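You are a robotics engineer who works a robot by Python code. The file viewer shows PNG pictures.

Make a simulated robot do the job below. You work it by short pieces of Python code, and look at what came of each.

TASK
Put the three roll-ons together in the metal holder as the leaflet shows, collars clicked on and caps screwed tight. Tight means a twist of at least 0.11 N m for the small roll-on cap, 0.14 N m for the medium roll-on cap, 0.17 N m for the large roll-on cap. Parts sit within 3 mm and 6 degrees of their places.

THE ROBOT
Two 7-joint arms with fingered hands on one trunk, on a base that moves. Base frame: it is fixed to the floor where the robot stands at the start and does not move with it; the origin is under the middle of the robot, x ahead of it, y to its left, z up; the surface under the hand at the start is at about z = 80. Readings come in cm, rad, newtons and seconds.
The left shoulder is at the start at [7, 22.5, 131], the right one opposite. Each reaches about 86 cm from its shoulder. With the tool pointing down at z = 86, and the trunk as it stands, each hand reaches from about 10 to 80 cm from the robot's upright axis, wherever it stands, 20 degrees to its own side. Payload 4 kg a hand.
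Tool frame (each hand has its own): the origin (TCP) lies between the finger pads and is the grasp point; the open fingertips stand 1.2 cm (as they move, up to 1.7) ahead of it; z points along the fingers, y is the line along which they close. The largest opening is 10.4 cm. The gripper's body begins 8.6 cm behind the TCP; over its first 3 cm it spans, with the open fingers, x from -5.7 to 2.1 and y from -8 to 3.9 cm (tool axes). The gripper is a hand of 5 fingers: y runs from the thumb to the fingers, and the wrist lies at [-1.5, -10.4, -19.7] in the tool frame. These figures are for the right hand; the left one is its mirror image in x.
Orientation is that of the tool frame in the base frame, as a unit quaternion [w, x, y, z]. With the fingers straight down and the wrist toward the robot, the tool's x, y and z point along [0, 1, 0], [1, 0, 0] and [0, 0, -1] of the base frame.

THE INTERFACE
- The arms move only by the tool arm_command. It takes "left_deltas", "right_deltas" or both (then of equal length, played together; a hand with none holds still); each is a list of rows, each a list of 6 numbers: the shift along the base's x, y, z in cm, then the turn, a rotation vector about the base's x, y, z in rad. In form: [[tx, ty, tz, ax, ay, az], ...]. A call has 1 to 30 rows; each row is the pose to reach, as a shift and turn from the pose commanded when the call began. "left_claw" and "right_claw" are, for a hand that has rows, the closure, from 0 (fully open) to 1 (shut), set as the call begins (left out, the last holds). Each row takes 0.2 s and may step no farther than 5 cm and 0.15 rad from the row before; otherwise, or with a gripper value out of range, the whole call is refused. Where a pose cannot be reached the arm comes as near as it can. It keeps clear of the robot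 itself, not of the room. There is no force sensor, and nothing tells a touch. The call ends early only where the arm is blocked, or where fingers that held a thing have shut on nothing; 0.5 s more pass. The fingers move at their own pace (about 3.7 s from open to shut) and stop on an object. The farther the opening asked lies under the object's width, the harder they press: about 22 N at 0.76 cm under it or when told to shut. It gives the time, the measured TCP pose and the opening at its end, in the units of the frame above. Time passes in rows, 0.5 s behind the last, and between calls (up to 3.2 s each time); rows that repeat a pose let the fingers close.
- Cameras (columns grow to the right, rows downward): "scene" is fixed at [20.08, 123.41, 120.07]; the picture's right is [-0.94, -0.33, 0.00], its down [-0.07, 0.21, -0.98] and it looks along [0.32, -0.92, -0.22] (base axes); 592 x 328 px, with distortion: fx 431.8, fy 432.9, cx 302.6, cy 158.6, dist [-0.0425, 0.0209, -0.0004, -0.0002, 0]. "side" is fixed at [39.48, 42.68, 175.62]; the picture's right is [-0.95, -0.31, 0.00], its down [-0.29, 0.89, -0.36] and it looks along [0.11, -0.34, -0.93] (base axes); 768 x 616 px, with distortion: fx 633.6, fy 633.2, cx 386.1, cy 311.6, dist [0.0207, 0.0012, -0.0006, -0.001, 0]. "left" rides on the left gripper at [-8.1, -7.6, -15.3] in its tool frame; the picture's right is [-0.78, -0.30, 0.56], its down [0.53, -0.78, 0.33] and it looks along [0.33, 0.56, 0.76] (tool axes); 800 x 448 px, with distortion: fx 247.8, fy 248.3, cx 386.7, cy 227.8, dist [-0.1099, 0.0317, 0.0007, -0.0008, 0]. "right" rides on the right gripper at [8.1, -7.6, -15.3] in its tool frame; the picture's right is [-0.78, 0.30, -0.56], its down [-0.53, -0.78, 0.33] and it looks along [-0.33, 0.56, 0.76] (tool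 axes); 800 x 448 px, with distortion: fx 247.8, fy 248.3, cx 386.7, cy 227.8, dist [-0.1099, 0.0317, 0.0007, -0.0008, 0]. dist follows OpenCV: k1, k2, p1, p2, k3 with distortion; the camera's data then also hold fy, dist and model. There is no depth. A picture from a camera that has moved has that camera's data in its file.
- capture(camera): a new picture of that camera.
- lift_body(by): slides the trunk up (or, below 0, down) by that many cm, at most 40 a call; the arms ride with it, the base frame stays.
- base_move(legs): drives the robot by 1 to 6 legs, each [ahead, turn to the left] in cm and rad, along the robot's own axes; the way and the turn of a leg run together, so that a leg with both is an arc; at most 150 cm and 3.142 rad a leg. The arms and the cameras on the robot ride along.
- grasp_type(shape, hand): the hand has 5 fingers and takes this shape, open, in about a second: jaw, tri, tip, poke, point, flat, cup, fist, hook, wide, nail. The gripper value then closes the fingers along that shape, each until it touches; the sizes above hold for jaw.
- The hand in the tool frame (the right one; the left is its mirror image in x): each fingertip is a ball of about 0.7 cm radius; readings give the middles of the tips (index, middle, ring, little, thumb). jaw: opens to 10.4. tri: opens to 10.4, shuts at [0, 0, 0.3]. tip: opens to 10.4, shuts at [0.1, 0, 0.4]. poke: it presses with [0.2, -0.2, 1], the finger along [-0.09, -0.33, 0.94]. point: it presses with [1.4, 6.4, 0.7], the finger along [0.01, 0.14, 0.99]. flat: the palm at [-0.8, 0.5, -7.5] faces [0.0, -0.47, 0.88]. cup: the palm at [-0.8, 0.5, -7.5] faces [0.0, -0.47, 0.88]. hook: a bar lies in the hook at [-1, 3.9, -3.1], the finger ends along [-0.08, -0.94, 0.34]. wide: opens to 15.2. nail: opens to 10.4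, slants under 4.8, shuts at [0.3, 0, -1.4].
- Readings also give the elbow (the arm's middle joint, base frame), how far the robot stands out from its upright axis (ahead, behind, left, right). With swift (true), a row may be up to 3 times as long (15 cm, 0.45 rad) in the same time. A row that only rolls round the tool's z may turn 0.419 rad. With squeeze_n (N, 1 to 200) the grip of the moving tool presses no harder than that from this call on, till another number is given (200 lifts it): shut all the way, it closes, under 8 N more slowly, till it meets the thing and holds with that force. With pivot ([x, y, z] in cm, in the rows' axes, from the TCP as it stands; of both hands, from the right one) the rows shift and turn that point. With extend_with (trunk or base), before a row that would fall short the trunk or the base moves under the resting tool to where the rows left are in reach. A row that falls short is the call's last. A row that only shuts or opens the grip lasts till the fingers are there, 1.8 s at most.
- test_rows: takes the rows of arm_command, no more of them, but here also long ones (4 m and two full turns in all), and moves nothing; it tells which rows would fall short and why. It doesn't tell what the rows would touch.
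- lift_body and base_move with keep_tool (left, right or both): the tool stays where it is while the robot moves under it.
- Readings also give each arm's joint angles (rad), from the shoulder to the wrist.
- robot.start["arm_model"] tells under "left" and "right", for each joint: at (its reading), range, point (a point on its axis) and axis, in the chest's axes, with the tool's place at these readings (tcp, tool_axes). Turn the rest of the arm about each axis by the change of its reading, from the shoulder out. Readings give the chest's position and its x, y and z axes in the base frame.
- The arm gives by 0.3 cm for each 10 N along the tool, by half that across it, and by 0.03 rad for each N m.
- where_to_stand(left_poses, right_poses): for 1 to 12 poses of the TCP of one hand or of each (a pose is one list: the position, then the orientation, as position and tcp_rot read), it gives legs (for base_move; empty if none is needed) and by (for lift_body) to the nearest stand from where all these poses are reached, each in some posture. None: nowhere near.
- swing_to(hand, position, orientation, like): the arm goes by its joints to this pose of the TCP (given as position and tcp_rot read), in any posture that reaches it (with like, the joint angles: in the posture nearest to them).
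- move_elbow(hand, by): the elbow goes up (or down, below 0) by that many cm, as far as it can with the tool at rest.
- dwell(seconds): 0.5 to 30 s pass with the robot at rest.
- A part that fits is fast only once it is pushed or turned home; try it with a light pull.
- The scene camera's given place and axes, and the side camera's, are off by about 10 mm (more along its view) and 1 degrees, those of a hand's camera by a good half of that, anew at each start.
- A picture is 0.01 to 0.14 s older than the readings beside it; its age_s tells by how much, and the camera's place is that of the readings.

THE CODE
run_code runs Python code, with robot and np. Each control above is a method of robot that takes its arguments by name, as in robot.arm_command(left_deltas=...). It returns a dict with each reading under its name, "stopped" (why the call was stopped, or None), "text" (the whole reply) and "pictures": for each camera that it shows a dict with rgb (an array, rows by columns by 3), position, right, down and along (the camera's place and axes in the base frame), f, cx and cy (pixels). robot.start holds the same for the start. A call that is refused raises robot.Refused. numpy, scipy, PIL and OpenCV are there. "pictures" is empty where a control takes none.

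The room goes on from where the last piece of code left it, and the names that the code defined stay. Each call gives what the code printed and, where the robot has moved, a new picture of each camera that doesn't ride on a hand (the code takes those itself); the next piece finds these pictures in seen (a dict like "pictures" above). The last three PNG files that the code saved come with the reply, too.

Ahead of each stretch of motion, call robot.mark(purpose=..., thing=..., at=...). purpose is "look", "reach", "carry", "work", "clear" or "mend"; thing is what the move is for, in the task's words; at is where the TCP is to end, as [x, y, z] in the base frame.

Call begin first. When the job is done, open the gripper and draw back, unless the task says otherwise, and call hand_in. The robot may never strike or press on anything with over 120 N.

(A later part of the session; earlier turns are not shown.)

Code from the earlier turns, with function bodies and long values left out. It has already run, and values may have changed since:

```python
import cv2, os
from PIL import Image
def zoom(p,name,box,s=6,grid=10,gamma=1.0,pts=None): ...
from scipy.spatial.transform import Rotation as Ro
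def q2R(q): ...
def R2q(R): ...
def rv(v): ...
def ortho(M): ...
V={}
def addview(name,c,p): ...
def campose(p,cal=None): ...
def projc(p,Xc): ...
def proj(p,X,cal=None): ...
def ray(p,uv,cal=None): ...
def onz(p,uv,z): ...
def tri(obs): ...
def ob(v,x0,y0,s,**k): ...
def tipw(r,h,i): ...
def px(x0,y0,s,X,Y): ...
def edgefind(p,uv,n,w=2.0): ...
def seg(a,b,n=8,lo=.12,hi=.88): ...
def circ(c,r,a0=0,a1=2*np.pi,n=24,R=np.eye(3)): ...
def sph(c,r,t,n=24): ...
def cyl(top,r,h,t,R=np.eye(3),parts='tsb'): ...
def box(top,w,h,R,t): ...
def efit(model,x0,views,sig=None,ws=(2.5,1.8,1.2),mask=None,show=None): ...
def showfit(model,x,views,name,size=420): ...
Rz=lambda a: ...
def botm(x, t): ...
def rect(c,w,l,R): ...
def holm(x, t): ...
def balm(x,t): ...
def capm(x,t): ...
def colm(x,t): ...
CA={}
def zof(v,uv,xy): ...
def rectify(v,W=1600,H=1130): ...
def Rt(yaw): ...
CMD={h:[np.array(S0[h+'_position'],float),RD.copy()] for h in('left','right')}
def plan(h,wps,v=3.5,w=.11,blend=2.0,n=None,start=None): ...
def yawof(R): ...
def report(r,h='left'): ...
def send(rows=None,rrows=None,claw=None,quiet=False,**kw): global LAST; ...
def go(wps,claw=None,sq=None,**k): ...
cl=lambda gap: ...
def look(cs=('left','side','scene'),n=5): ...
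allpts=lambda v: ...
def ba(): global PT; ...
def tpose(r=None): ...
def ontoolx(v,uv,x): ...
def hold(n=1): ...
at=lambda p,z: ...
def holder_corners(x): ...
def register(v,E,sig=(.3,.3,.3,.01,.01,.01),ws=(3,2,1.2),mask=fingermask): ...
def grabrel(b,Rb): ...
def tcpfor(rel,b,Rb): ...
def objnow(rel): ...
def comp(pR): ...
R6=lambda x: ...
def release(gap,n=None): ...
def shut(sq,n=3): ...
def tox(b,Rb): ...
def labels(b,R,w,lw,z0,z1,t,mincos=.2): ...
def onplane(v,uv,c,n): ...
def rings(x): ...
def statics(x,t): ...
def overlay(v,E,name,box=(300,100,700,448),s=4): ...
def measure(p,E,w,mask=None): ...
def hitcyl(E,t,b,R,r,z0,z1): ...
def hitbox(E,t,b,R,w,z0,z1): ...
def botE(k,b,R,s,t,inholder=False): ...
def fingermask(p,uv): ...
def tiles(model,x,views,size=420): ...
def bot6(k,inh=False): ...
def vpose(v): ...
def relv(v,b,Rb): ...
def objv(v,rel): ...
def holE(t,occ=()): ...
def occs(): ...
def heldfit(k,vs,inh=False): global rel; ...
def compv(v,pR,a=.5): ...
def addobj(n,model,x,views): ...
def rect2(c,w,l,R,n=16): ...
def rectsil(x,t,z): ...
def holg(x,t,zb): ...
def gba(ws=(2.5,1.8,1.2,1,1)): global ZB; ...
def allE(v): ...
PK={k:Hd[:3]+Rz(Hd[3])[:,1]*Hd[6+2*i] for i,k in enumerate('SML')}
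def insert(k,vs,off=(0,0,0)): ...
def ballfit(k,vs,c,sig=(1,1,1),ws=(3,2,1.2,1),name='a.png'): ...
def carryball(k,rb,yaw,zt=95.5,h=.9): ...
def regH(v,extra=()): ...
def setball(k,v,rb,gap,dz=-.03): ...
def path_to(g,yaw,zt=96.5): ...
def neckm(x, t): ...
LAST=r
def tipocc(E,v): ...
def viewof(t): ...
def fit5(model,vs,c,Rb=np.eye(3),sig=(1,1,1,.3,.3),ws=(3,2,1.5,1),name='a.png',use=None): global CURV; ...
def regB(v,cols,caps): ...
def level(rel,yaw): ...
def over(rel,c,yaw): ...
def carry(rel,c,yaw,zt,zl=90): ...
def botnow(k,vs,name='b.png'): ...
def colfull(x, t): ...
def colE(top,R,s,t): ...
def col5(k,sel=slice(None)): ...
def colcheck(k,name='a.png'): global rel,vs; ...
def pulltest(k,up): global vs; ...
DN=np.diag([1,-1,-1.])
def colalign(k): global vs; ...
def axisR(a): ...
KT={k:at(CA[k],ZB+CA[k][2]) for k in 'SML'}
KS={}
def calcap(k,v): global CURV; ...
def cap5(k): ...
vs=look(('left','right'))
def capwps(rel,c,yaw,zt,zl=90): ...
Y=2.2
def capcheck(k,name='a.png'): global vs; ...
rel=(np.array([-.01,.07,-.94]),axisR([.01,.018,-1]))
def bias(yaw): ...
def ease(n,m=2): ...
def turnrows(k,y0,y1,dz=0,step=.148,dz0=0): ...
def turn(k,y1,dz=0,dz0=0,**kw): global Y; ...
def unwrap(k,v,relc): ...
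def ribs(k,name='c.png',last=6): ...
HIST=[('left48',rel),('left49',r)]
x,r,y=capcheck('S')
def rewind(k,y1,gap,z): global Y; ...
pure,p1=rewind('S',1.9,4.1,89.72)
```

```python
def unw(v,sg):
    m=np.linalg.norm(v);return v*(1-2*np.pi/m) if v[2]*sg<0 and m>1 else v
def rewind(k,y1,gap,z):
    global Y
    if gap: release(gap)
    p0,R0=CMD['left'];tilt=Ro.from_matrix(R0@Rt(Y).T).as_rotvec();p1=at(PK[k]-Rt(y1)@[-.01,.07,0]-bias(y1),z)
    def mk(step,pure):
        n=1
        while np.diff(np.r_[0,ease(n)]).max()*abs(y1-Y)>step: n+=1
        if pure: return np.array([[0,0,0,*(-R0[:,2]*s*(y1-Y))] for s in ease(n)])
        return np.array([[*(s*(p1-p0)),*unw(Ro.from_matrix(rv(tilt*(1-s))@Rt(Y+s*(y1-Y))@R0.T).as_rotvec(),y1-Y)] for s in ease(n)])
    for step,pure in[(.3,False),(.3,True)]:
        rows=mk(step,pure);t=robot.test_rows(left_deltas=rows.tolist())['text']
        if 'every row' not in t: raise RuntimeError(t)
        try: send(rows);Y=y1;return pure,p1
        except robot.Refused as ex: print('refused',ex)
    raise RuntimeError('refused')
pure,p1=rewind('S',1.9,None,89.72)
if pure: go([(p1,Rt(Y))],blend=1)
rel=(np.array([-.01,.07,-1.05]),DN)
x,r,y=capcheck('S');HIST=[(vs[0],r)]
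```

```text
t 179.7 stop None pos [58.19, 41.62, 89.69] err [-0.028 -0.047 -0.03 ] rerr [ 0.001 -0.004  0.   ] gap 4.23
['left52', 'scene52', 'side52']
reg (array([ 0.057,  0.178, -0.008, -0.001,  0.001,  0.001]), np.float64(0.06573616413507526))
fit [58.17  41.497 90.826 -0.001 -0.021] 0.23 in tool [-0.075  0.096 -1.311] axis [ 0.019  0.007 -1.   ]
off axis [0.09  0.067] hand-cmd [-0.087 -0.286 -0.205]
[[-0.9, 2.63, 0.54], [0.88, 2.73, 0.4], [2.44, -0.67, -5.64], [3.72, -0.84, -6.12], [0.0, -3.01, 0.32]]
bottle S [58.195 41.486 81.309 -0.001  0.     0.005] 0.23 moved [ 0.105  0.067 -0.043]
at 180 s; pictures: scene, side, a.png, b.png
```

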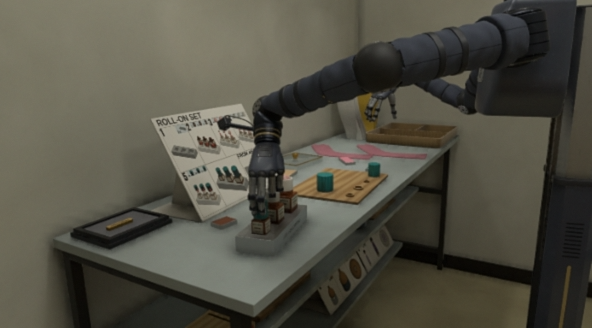

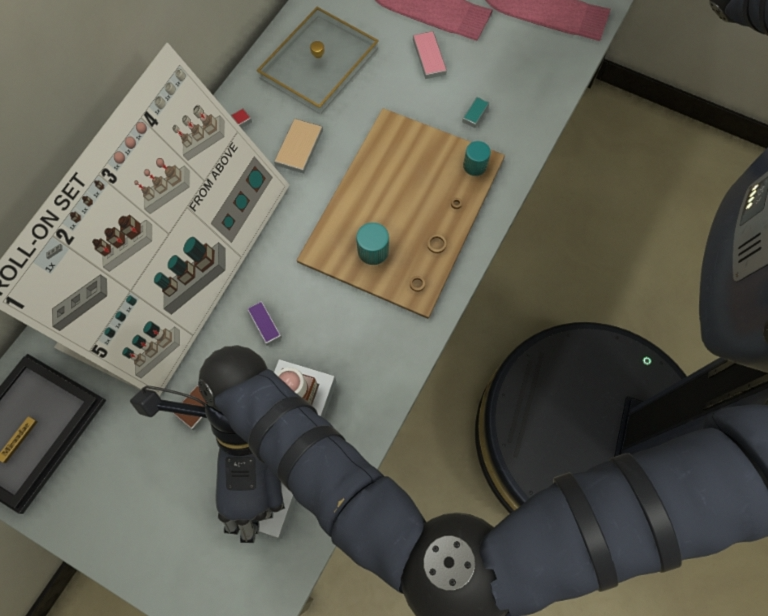

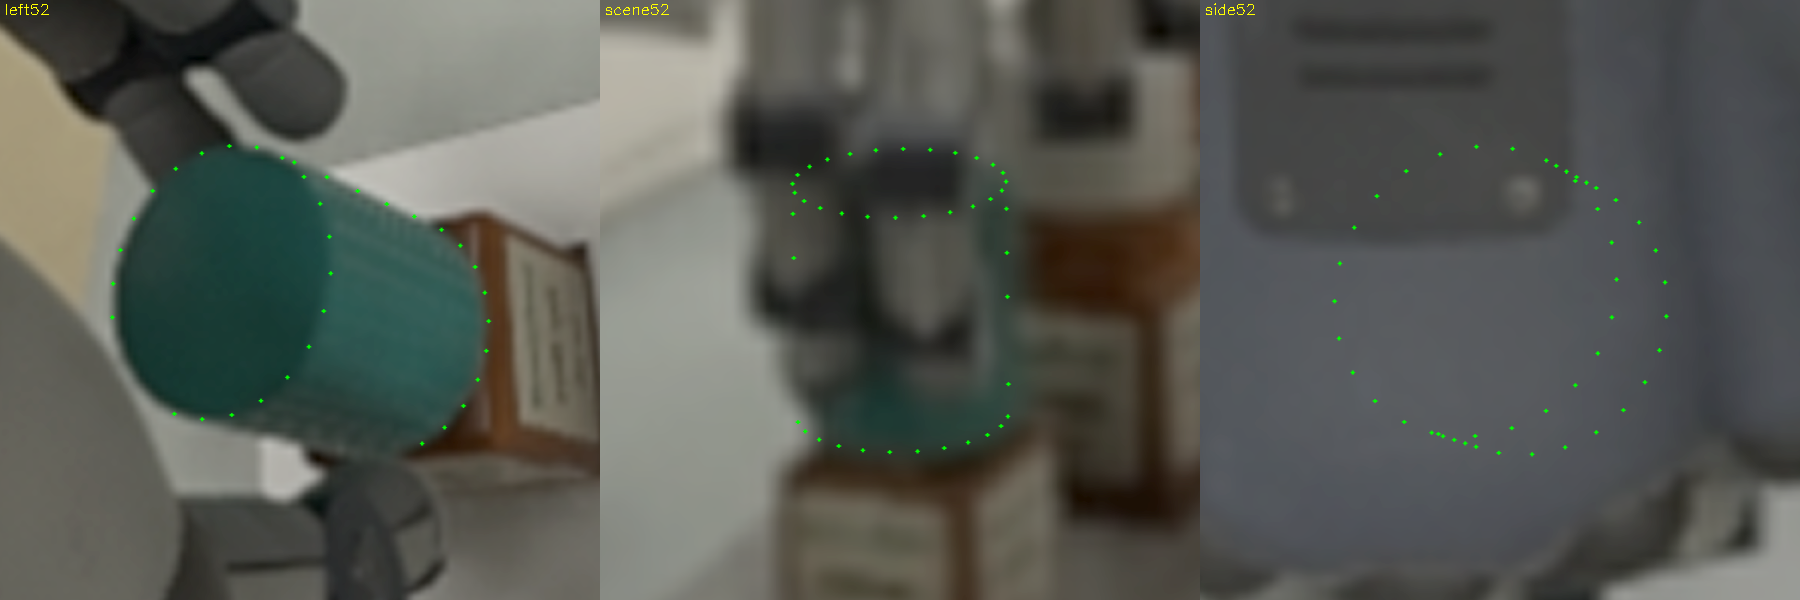

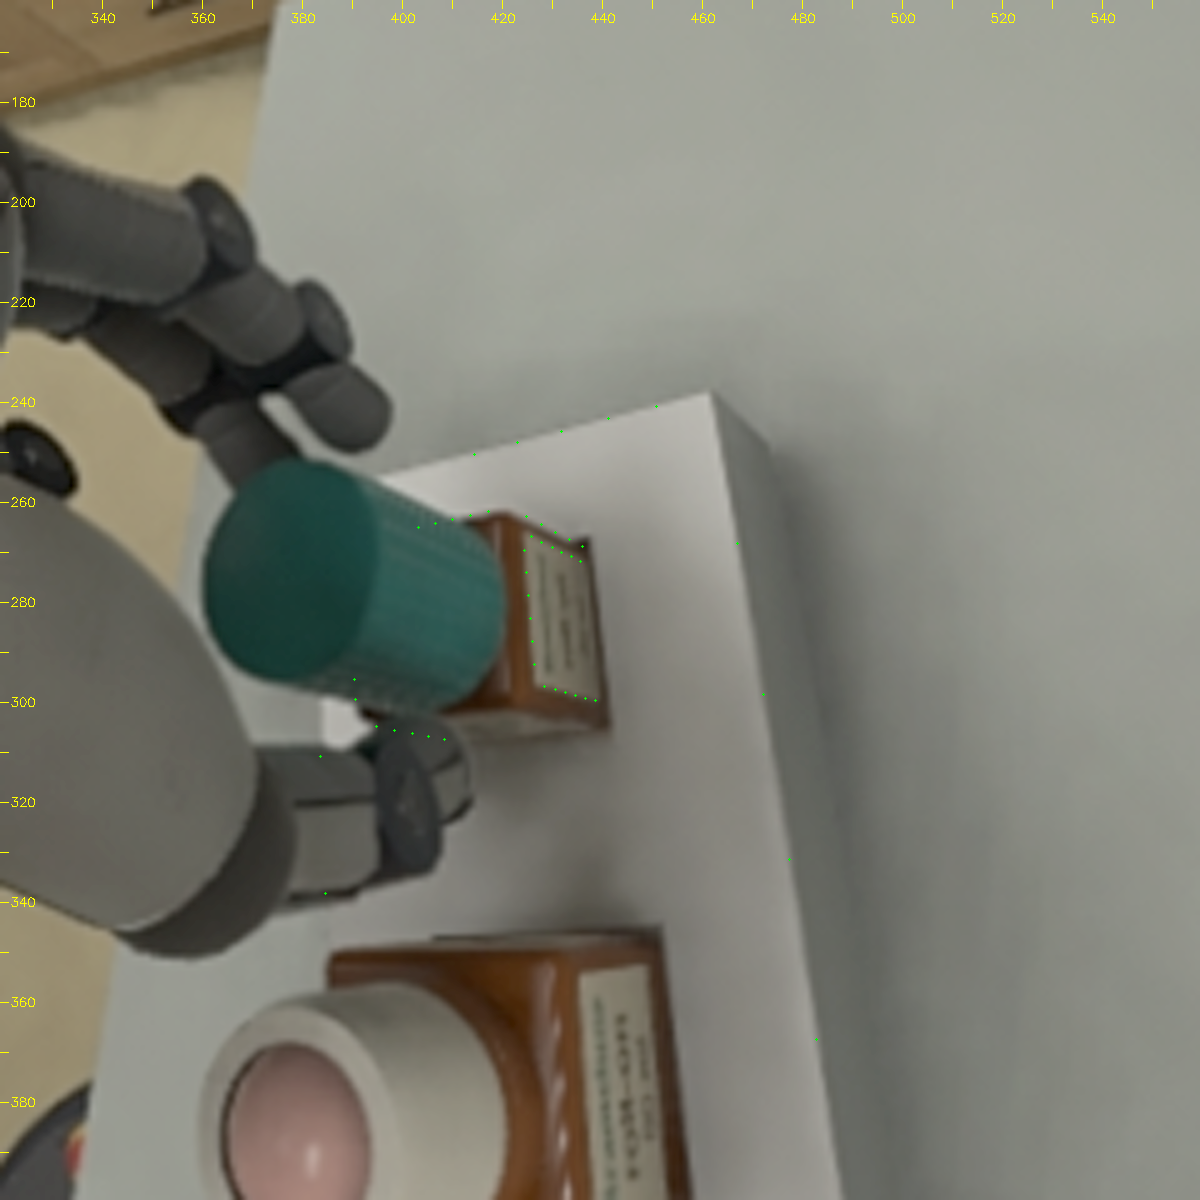

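```python
def turn(k,y1,dz=0,dz0=0,step=.2,**kw):
    global Y
    rows=turnrows(k,Y,y1,dz,step=step,dz0=dz0);t=robot.test_rows(left_deltas=rows.tolist())['text']
    if 'every row' not in t: raise RuntimeError(t)
    send(rows,**kw);Y=y1
shut(12,1)
rel=(np.array([-.01,.07,-1.2]),DN)
x,r,y=capcheck('S');HIST.append((vs[0],r))
turn('S',.6,dz=-.05)
x,r,y=capcheck('S');HIST.append((vs[0],r));ribs('S')
```

```text
t 181.6 stop None pos [58.2, 41.63, 89.7] err [-0.018 -0.037 -0.02 ] rerr [ 0.    -0.002 -0.002] gap 2.78
[[-0.89, 1.85, 0.36], [0.91, 2.02, 0.44], [2.54, -0.62, -6.17], [3.57, -0.69, -6.7], [-0.1, -2.08, 0.25]]
t 182.3 stop None pos [58.22, 41.63, 89.72] err [ 0.002 -0.037  0.   ] rerr [ 0.    -0.002 -0.002] gap 2.65
[[-0.89, 1.85, 0.36], [0.91, 2.02, 0.44], [2.52, -0.58, -6.52], [3.71, -0.6, -6.99], [0.03, -2.02, 0.34]]
['left53', 'scene53', 'side53']
reg (array([ 0.024,  0.153, -0.15 , -0.001,  0.   ,  0.002]), np.float64(0.10221354735054386))
fit [58.187 41.533 90.957 -0.021 -0.02 ] 0.15 in tool [-0.059  0.188 -1.266] axis [ 0.013  0.025 -1.   ]
off axis [0.107 0.103] hand-cmd [-0.027 -0.333 -0.029]
[[-0.89, 1.85, 0.36], [0.91, 2.02, 0.44], [2.52, -0.58, -6.52], [3.71, -0.6, -6.99], [0.03, -2.02, 0.34]]
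bottle S [58.149 41.519 81.309 -0.001  0.    -0.018] 0.23 moved [ 0.059  0.101 -0.066]
t 184.6 stop None pos [58.26, 41.51, 89.54] err [ 0.064 -0.011 -0.13 ] rerr [ 0.003  0.001 -0.003] gap 2.62
['left54', 'scene54', 'side54']
reg (array([-0.058, -0.028, -0.035, -0.   , -0.   , -0.   ]), np.float64(0.06499649869855778))
fit [58.191 41.396 91.019 -0.008  0.01 ] 0.13 in tool [-0.178  0.062 -1.439] axis [ 0.005  0.015 -1.   ]
off axis [ 0.111 -0.034] hand-cmd [-0.157 -0.006 -0.089]
[[-0.89, 1.85, 0.36], [0.91, 2.02, 0.44], [2.5, -0.44, -6.55], [3.67, -0.58, -7.07], [0.03, -2.02, 0.34]]
bottle S [58.232 41.582 81.309 -0.001  0.    -0.06 ] 0.25 moved [ 0.142  0.164 -0.108]
at 185 s; pictures: scene, side, a.png, b.png, c.png
```

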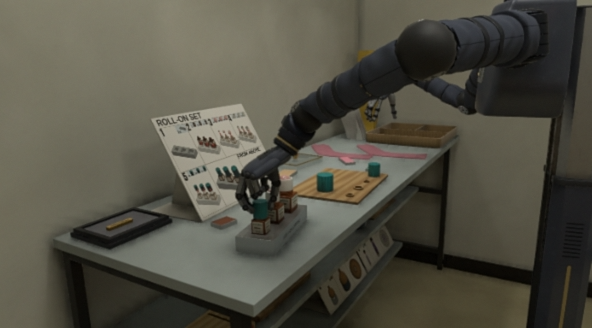

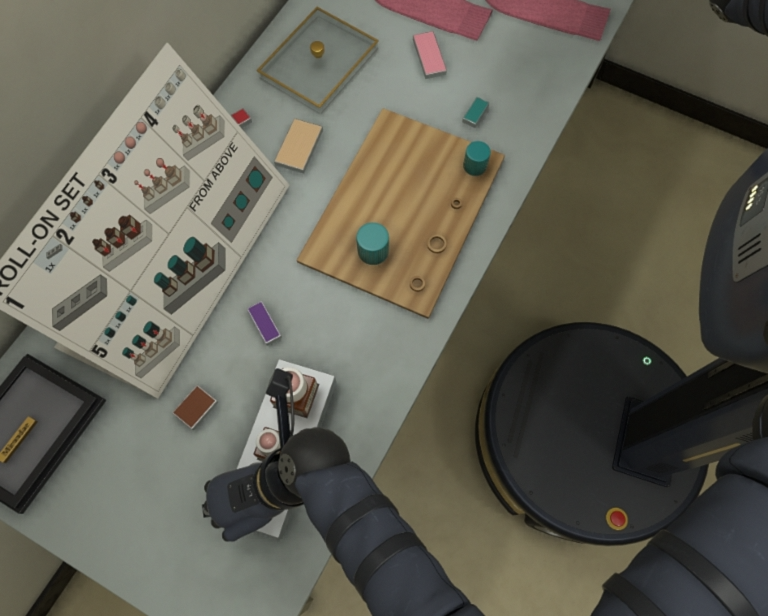

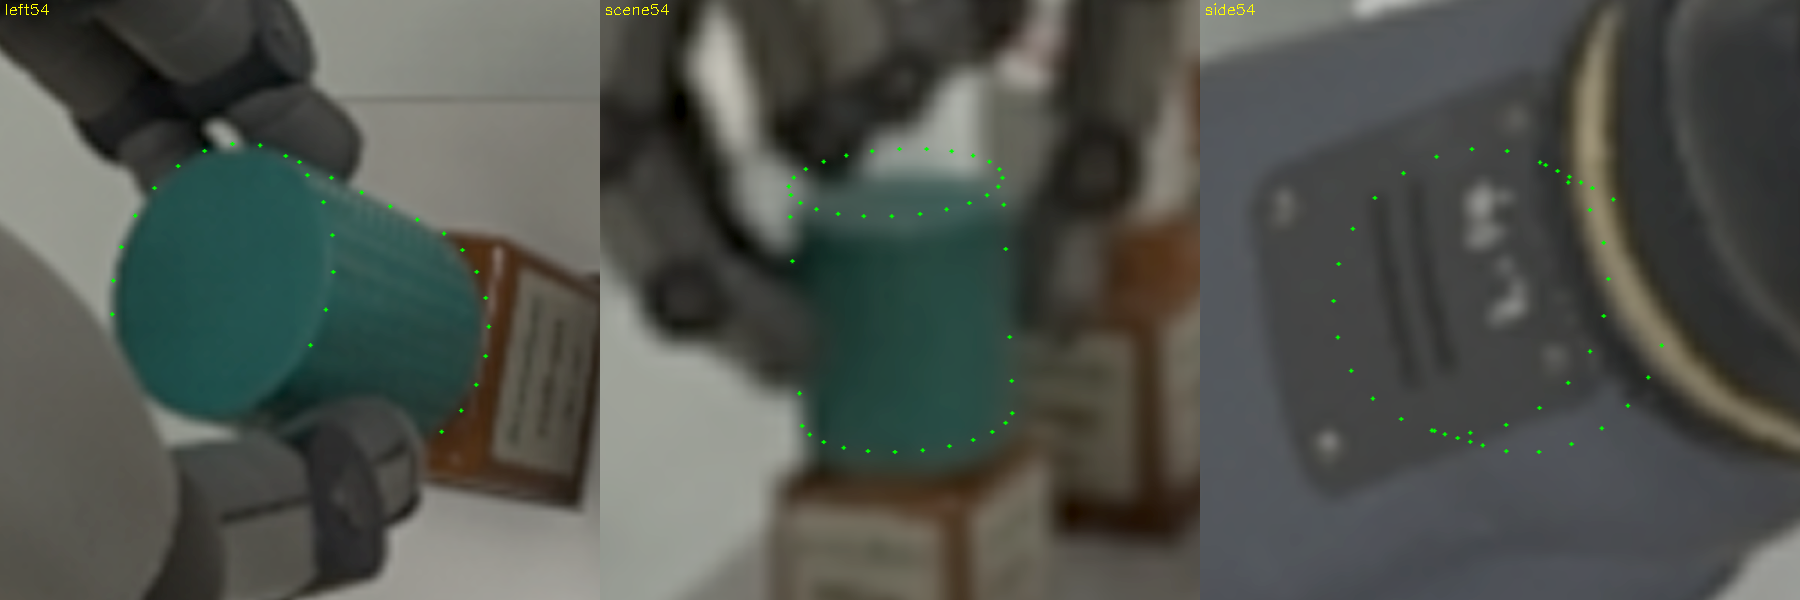

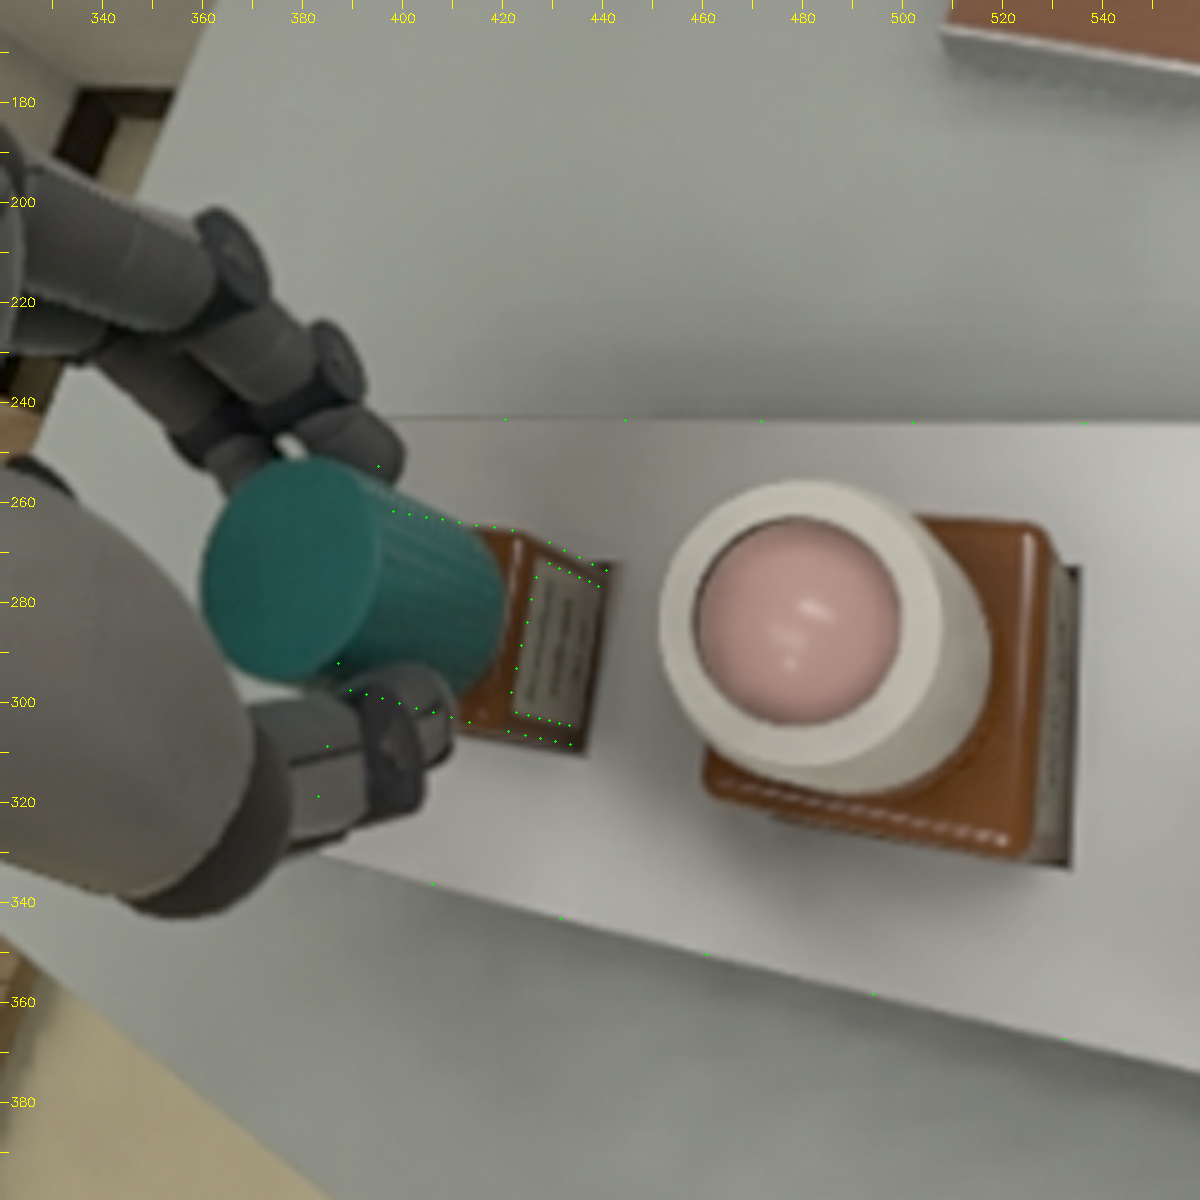

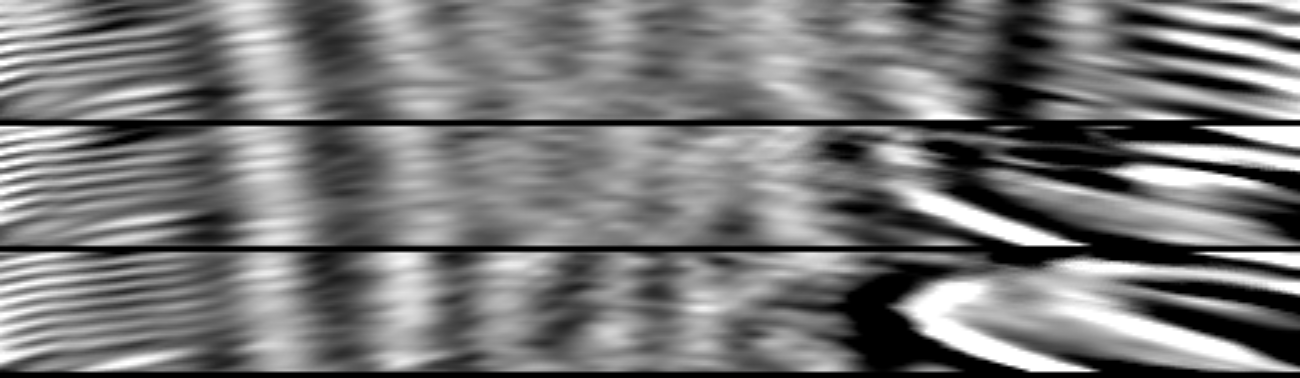

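```python
_look=look
def look(cs=('left','side','scene'),n=12): return _look(cs,n)
def side_by(vv,name,box=(350,235,460,325),s=6,g=.55):
    zoom(np.hstack([V[v]['rgb'][box[1]:box[3],box[0]:box[2]] for v in vv]),name,(0,0,len(vv)*(box[2]-box[0]),box[3]-box[1]),s,gamma=g,grid=0)
turn('S',-.1,dz=-.1)
x,r,y=capcheck('S');HIST.append((vs[0],r));ribs('S');side_by([HIST[-2][0],vs[0]],'a.png',s=7)
```

```text
t 186.1 stop None pos [58.21, 41.48, 89.53] err [ 0.084 -0.011 -0.04 ] rerr [-0.001  0.002  0.001] gap 2.62
['left55', 'scene55', 'side55']
reg (array([-0.018, -0.01 , -0.018,  0.001,  0.   ,  0.003]), np.float64(0.06768062421112368))
fit [58.138 41.313 90.876  0.008  0.018] 0.25 in tool [-0.133  0.112 -1.349] axis [-0.004  0.019 -1.   ]
off axis [ 0.058 -0.117] hand-cmd [-0.087 -0.03  -0.042]
[[-0.89, 1.85, 0.36], [0.91, 2.02, 0.44], [2.5, -0.44, -6.55], [3.67, -0.58, -7.07], [0.03, -2.02, 0.34]]
bottle S [58.114 41.424 81.309 -0.001  0.    -0.   ] 0.27 moved [ 0.024  0.006 -0.048]
at 186 s; pictures: scene, side, b.png, c.png, a.png
```

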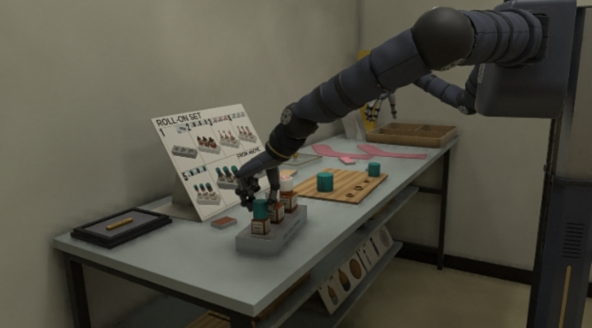

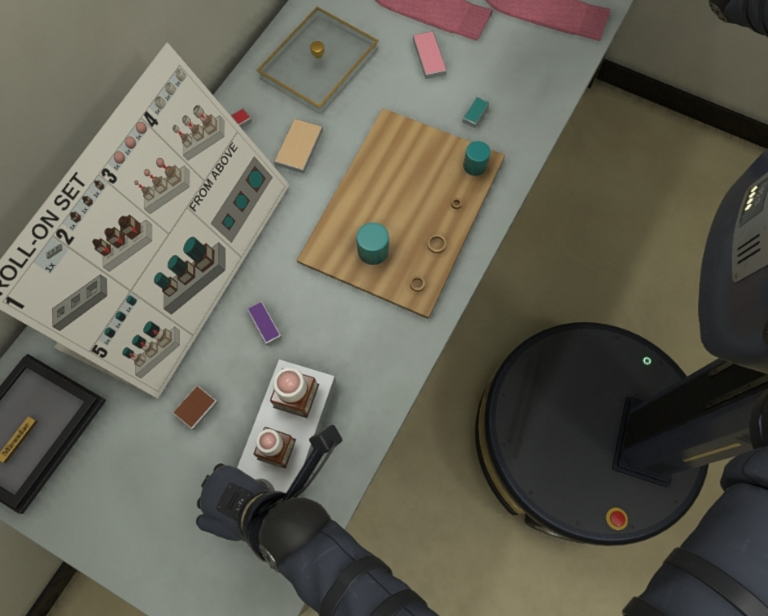

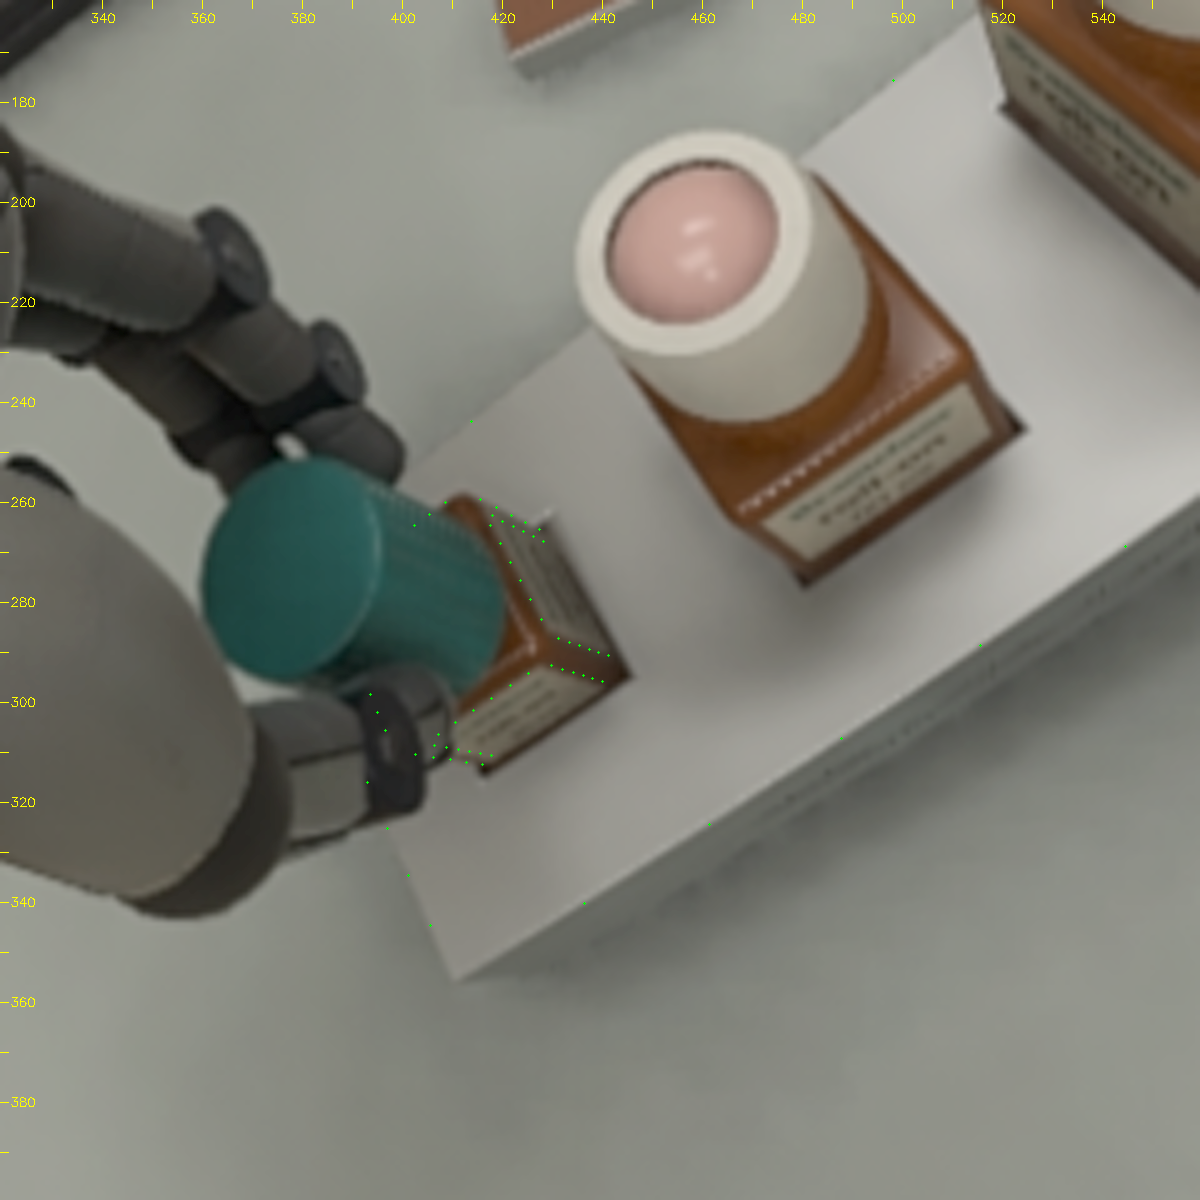

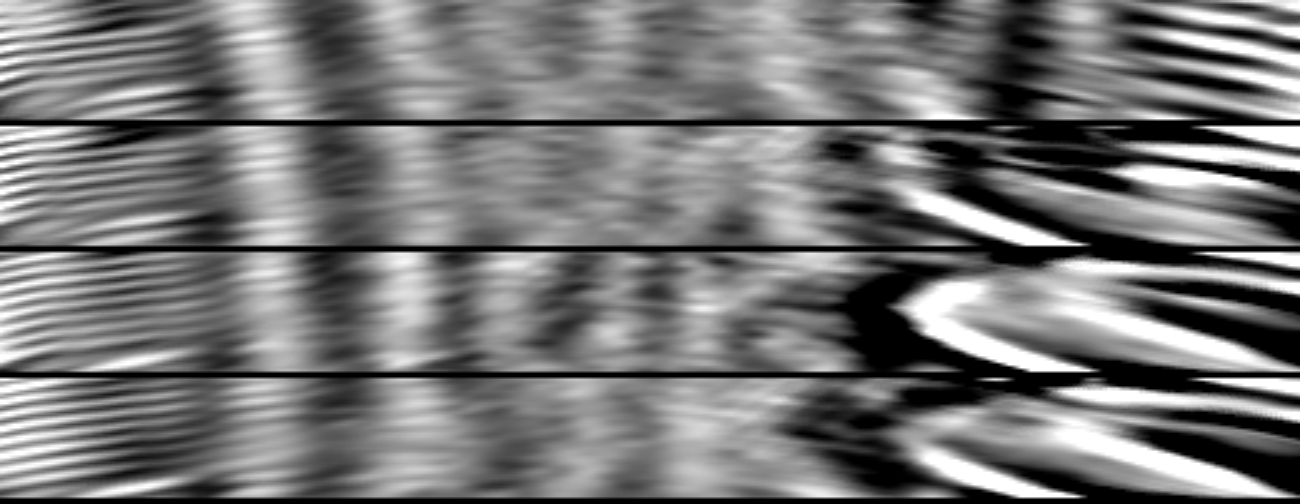

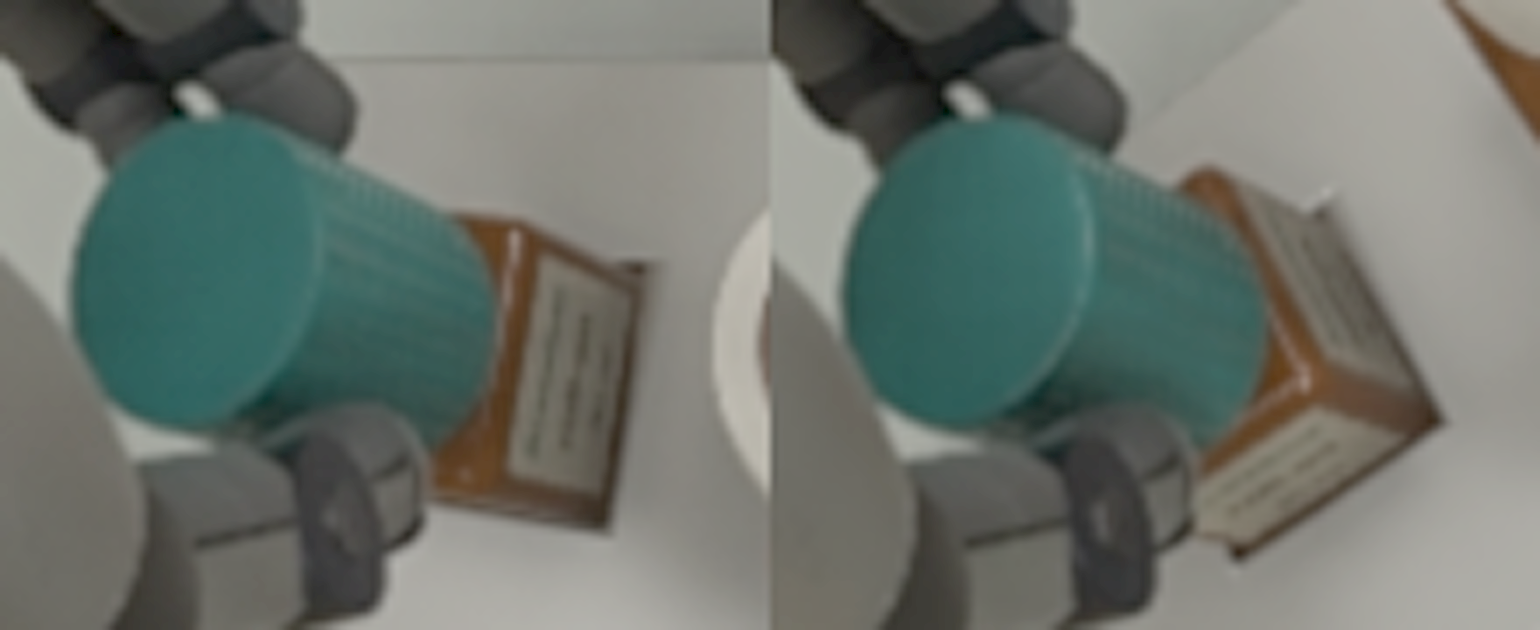

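```python
def capz(k,v,z0=90.8):
    global CURV
    CURV=[v];x,e=efit(cap5(k),[*PK[k][:2],z0,0,0],[v],sig=[1,.001,1,.001,.001],ws=(2,1.5,1));return x[[0,2]].round(3),e
for i in range(49,56): print(i,capz('S','scene%d'%i),vpose('left%d'%i)[0][2],V['left%d'%i]['r']['left_position'][2])
side_by(['scene%d'%i for i in(49,50,51,52,54,55)],'a.png',(248,194,274,228),11,.6)
```

```text
49 (array([58.117, 90.932]), 0.35) 89.99335461553835 90.06
50 (array([58.084, 90.863]), 0.13) 89.87122914847077 89.94
51 (array([58.009, 90.794]), 0.17) 89.73155332870776 89.88
52 (array([58.142, 90.762]), 0.23) 89.51510718406686 89.69
53 (array([58.074, 90.825]), 0.43) 89.69124118968196 89.72
54 (array([58.088, 90.741]), 0.2) 89.58062910238517 89.54
55 (array([58.142, 90.75 ]), 0.13) 89.52790670684671 89.53
at 186 s; pictures: a.png
```

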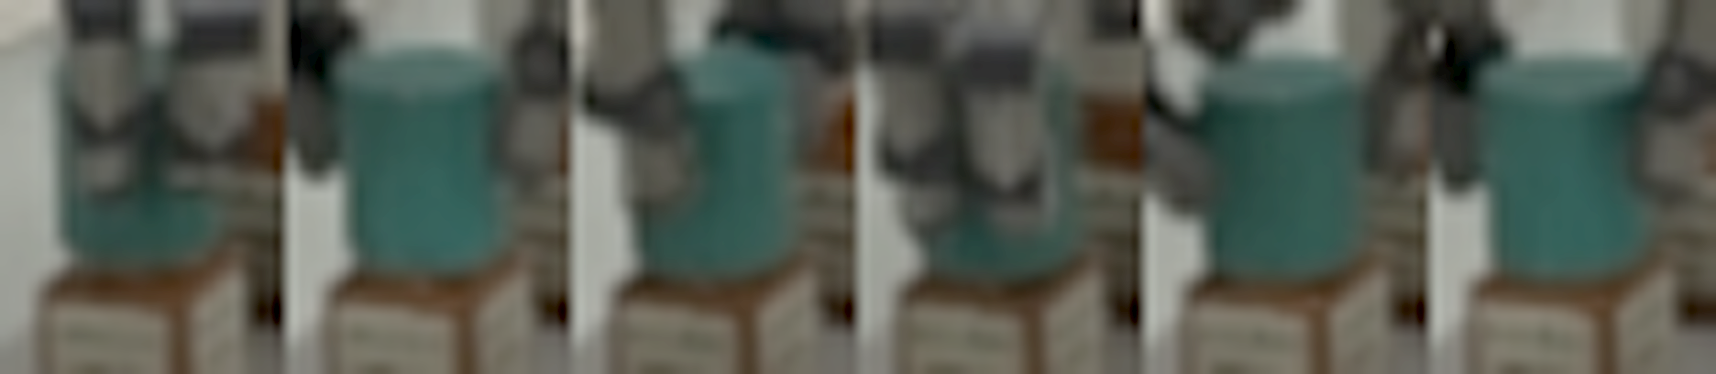

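```python
turn('S',-1.1,dz=-.15)
x,r,y=capcheck('S');HIST.append((vs[0],r));ribs('S');side_by([HIST[-2][0],vs[0]],'a.png',s=7);print(capz('S',vs[1]))
```

```text
t 187.8 stop None pos [57.99, 41.45, 89.41] err [-0.106 -0.09  -0.01 ] rerr [-0.003 -0.005  0.004] gap 2.62
['left56', 'scene56', 'side56']
reg (array([-0.018,  0.005,  0.097, -0.   ,  0.   ,  0.002]), np.float64(0.059565368614176564))
fit [58.044 41.377 90.803  0.006  0.014] 0.2 in tool [-0.112  0.086 -1.452] axis [ 0.014  0.017 -1.   ]
off axis [-0.036 -0.053] hand-cmd [ 0.018 -0.04  -0.069]
[[-0.93, 1.87, 0.33], [0.87, 1.97, 0.46], [2.5, -0.44, -6.55], [3.67, -0.58, -7.07], [0.03, -2.02, 0.34]]
bottle S [58.108 41.397 81.309 -0.001  0.    -0.007] 0.24 moved [ 0.018 -0.022 -0.055]
(array([58.128, 90.725]), 0.15)
at 188 s; pictures: scene, side, b.png, c.png, a.png
```

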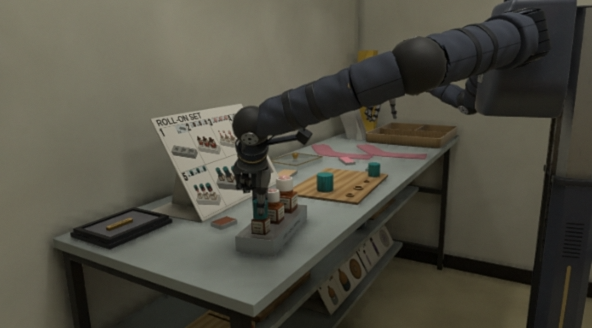

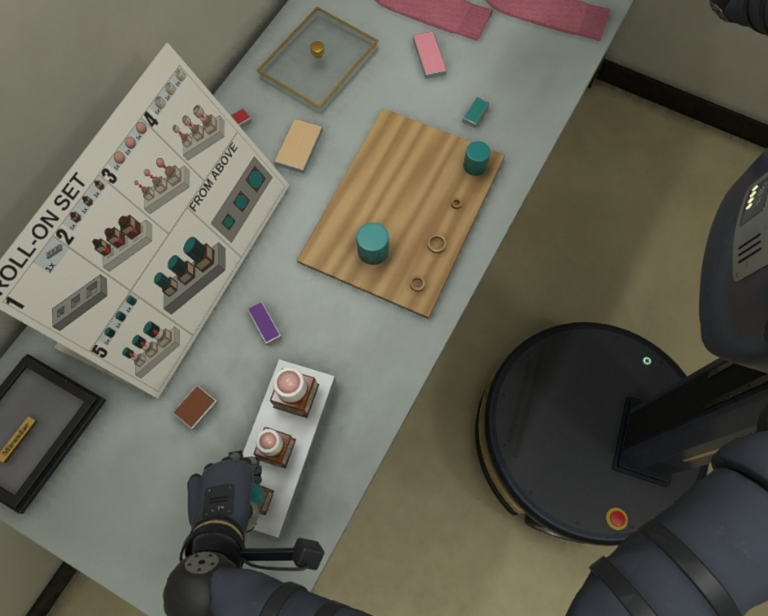

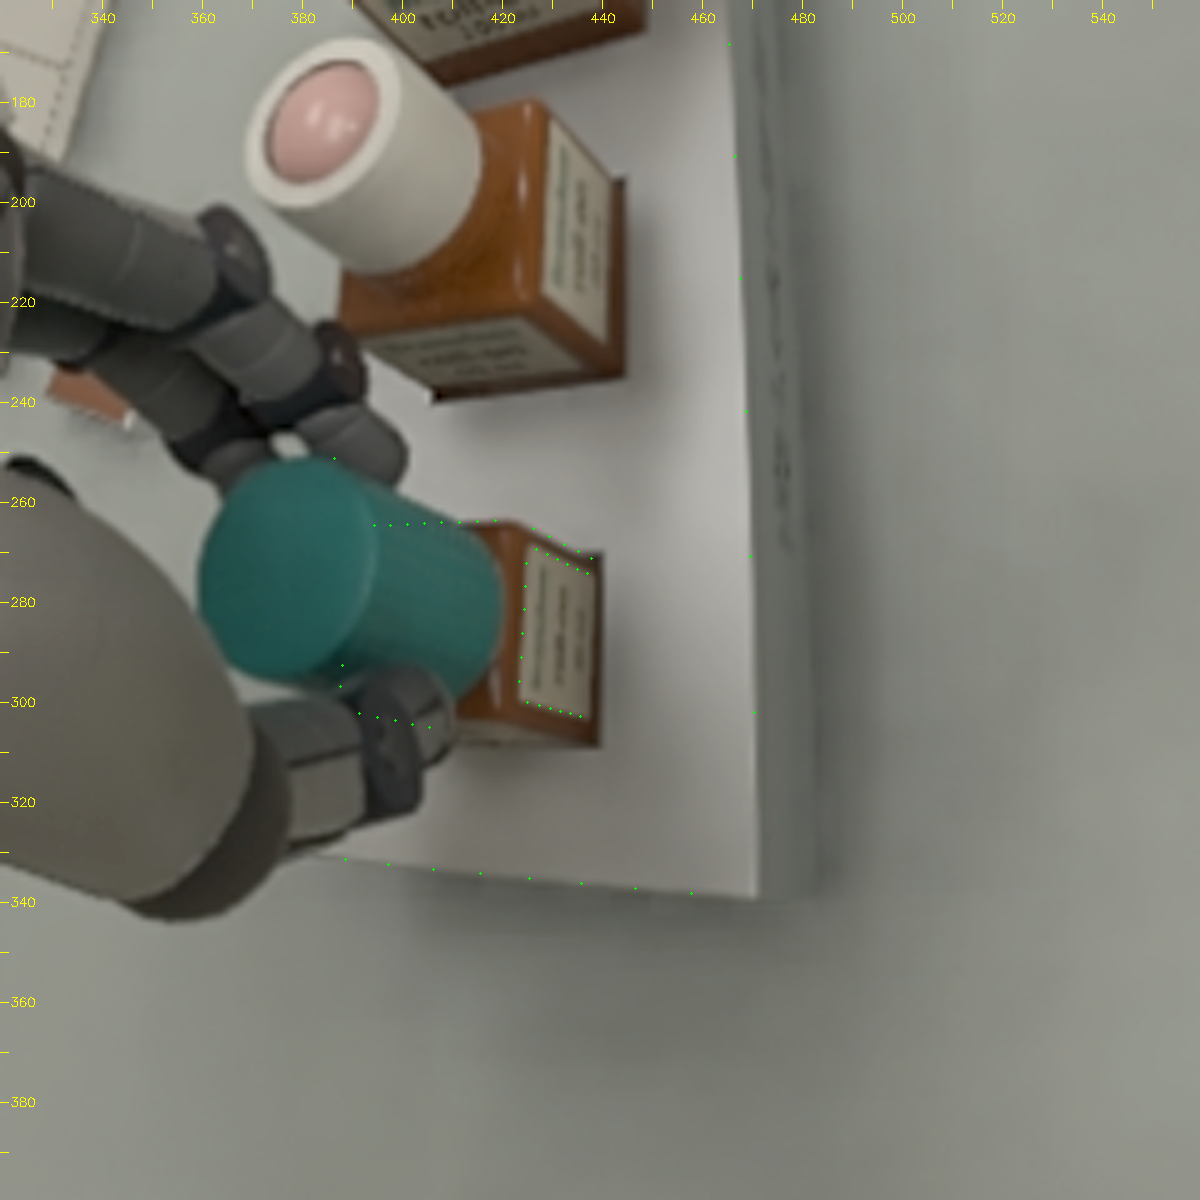

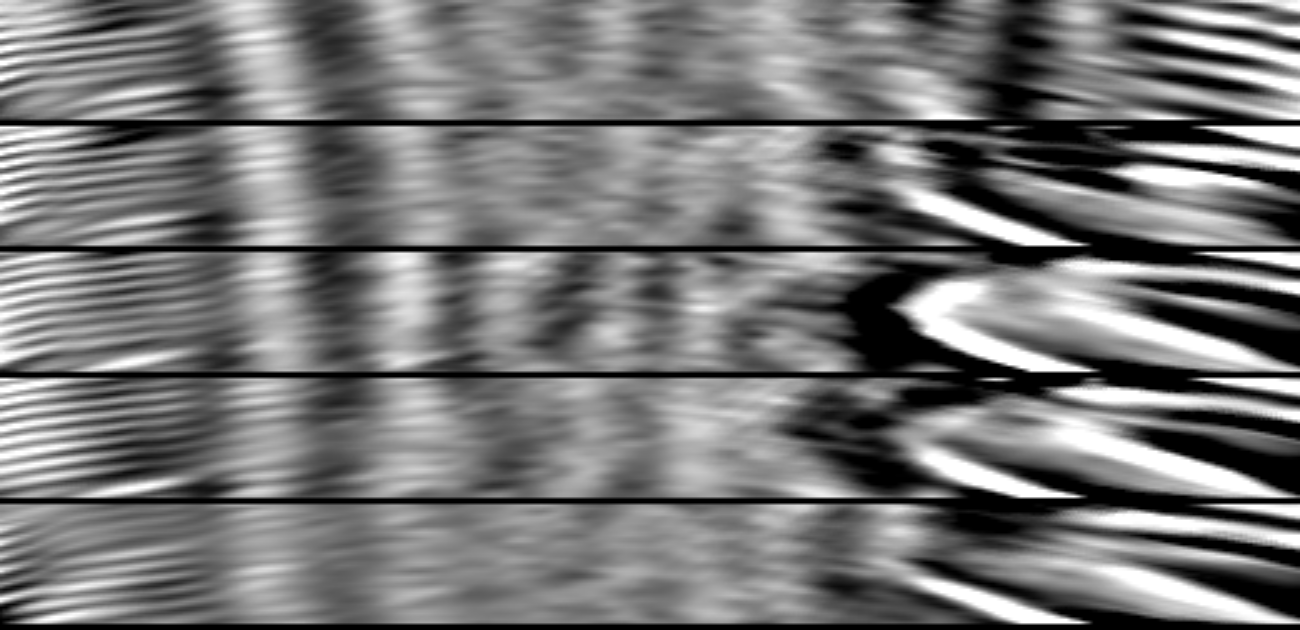

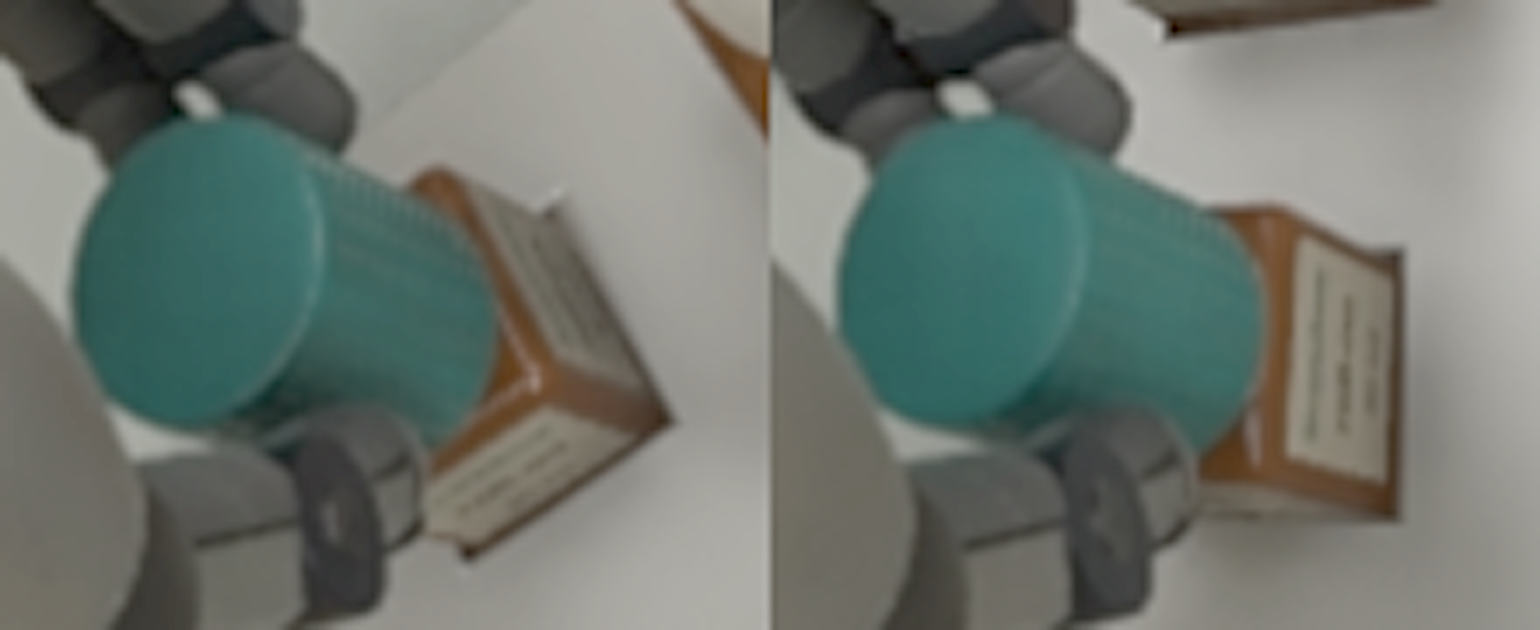

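```python
def unwrapW(v,top,r,h,a0,a1):
    a=np.radians(np.arange(a0,a1,.1));z=np.linspace(.3,h-.2,120);A,Z=np.meshgrid(a,z)
    uv=proj(V[v],np.array(top)+np.stack([r*np.cos(A),r*np.sin(A),-Z],-1)).astype(np.float32);im=cv2.remap(V[v]['rgb'],uv[...,0],uv[...,1],cv2.INTER_CUBIC).astype(np.float32)
    g=im[...,0];g=g/cv2.GaussianBlur(g,(0,0),sigmaX=80,sigmaY=1)-1;s=g[20:100].mean(0)*np.hanning(len(a));N=np.arange(12,120);F=np.abs(np.exp(1j*N[:,None]*a)@s);print(v,N[np.argsort(-F)[:6]],np.sort(-F)[:3])
    return np.clip(128+500*g,0,255).astype(np.uint8)
ims=[]
for v,k in[('left5','S'),('left14','S'),('left46','S'),('left2','S'),('left1','S'),('left14','M'),('left22','M'),('left18','M'),('left1','L'),('left18','L')]:
    d=campose(V[v])[0]-KT[k];a=np.degrees(np.arctan2(d[1],d[0]));ims.append(unwrapW(v,KT[k],CA[k][3]-.02,CA[k][2],a-60,a+60)[:,:1199])
Image.fromarray(np.vstack(ims)).save('a.png')
zoom(V['left22'],'b.png',(390,120,520,230),8,gamma=.6)
```

```text
left5 [26 27 25 28 24 29] [-17.233 -16.921 -15.138]
left14 [27 28 26 29 30 25] [-9.68  -9.546 -8.025]
left46 [26 27 25 28 24 29] [-19.415 -18.921 -17.214]
code69:5: RuntimeWarning: invalid value encountered in divide
  g=im[...,0];g=g/cv2.GaussianBlur(g,(0,0),sigmaX=80,sigmaY=1)-1;s=g[20:100].mean(0)*np.hanning(len(a));N=np.arange(12,120);F=np.abs(np.exp(1j*N[:,None]*a)@s);print(v,N[np.argsort(-F)[:6]],np.sort(-F)[:3])
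left2 [79 92 91 90 89 88] [nan nan nan]
code69:6: RuntimeWarning: invalid value encountered in cast
  return np.clip(128+500*g,0,255).astype(np.uint8)
left1 [27 28 26 33 32 34] [-12.106 -11.041 -10.927]
left14 [31 32 30 33 38 37] [-20.489 -20.448 -16.639]
left22 [38 37 16 39 15 31] [-14.715 -13.98  -13.205]
left18 [79 92 91 90 89 88] [nan nan nan]
left1 [42 43 41 44 40 45] [-36.595 -35.612 -33.507]
left18 [38 37 39 36 40 35] [-19.587 -18.969 -18.43 ]
at 188 s; pictures: a.png, b.png
```

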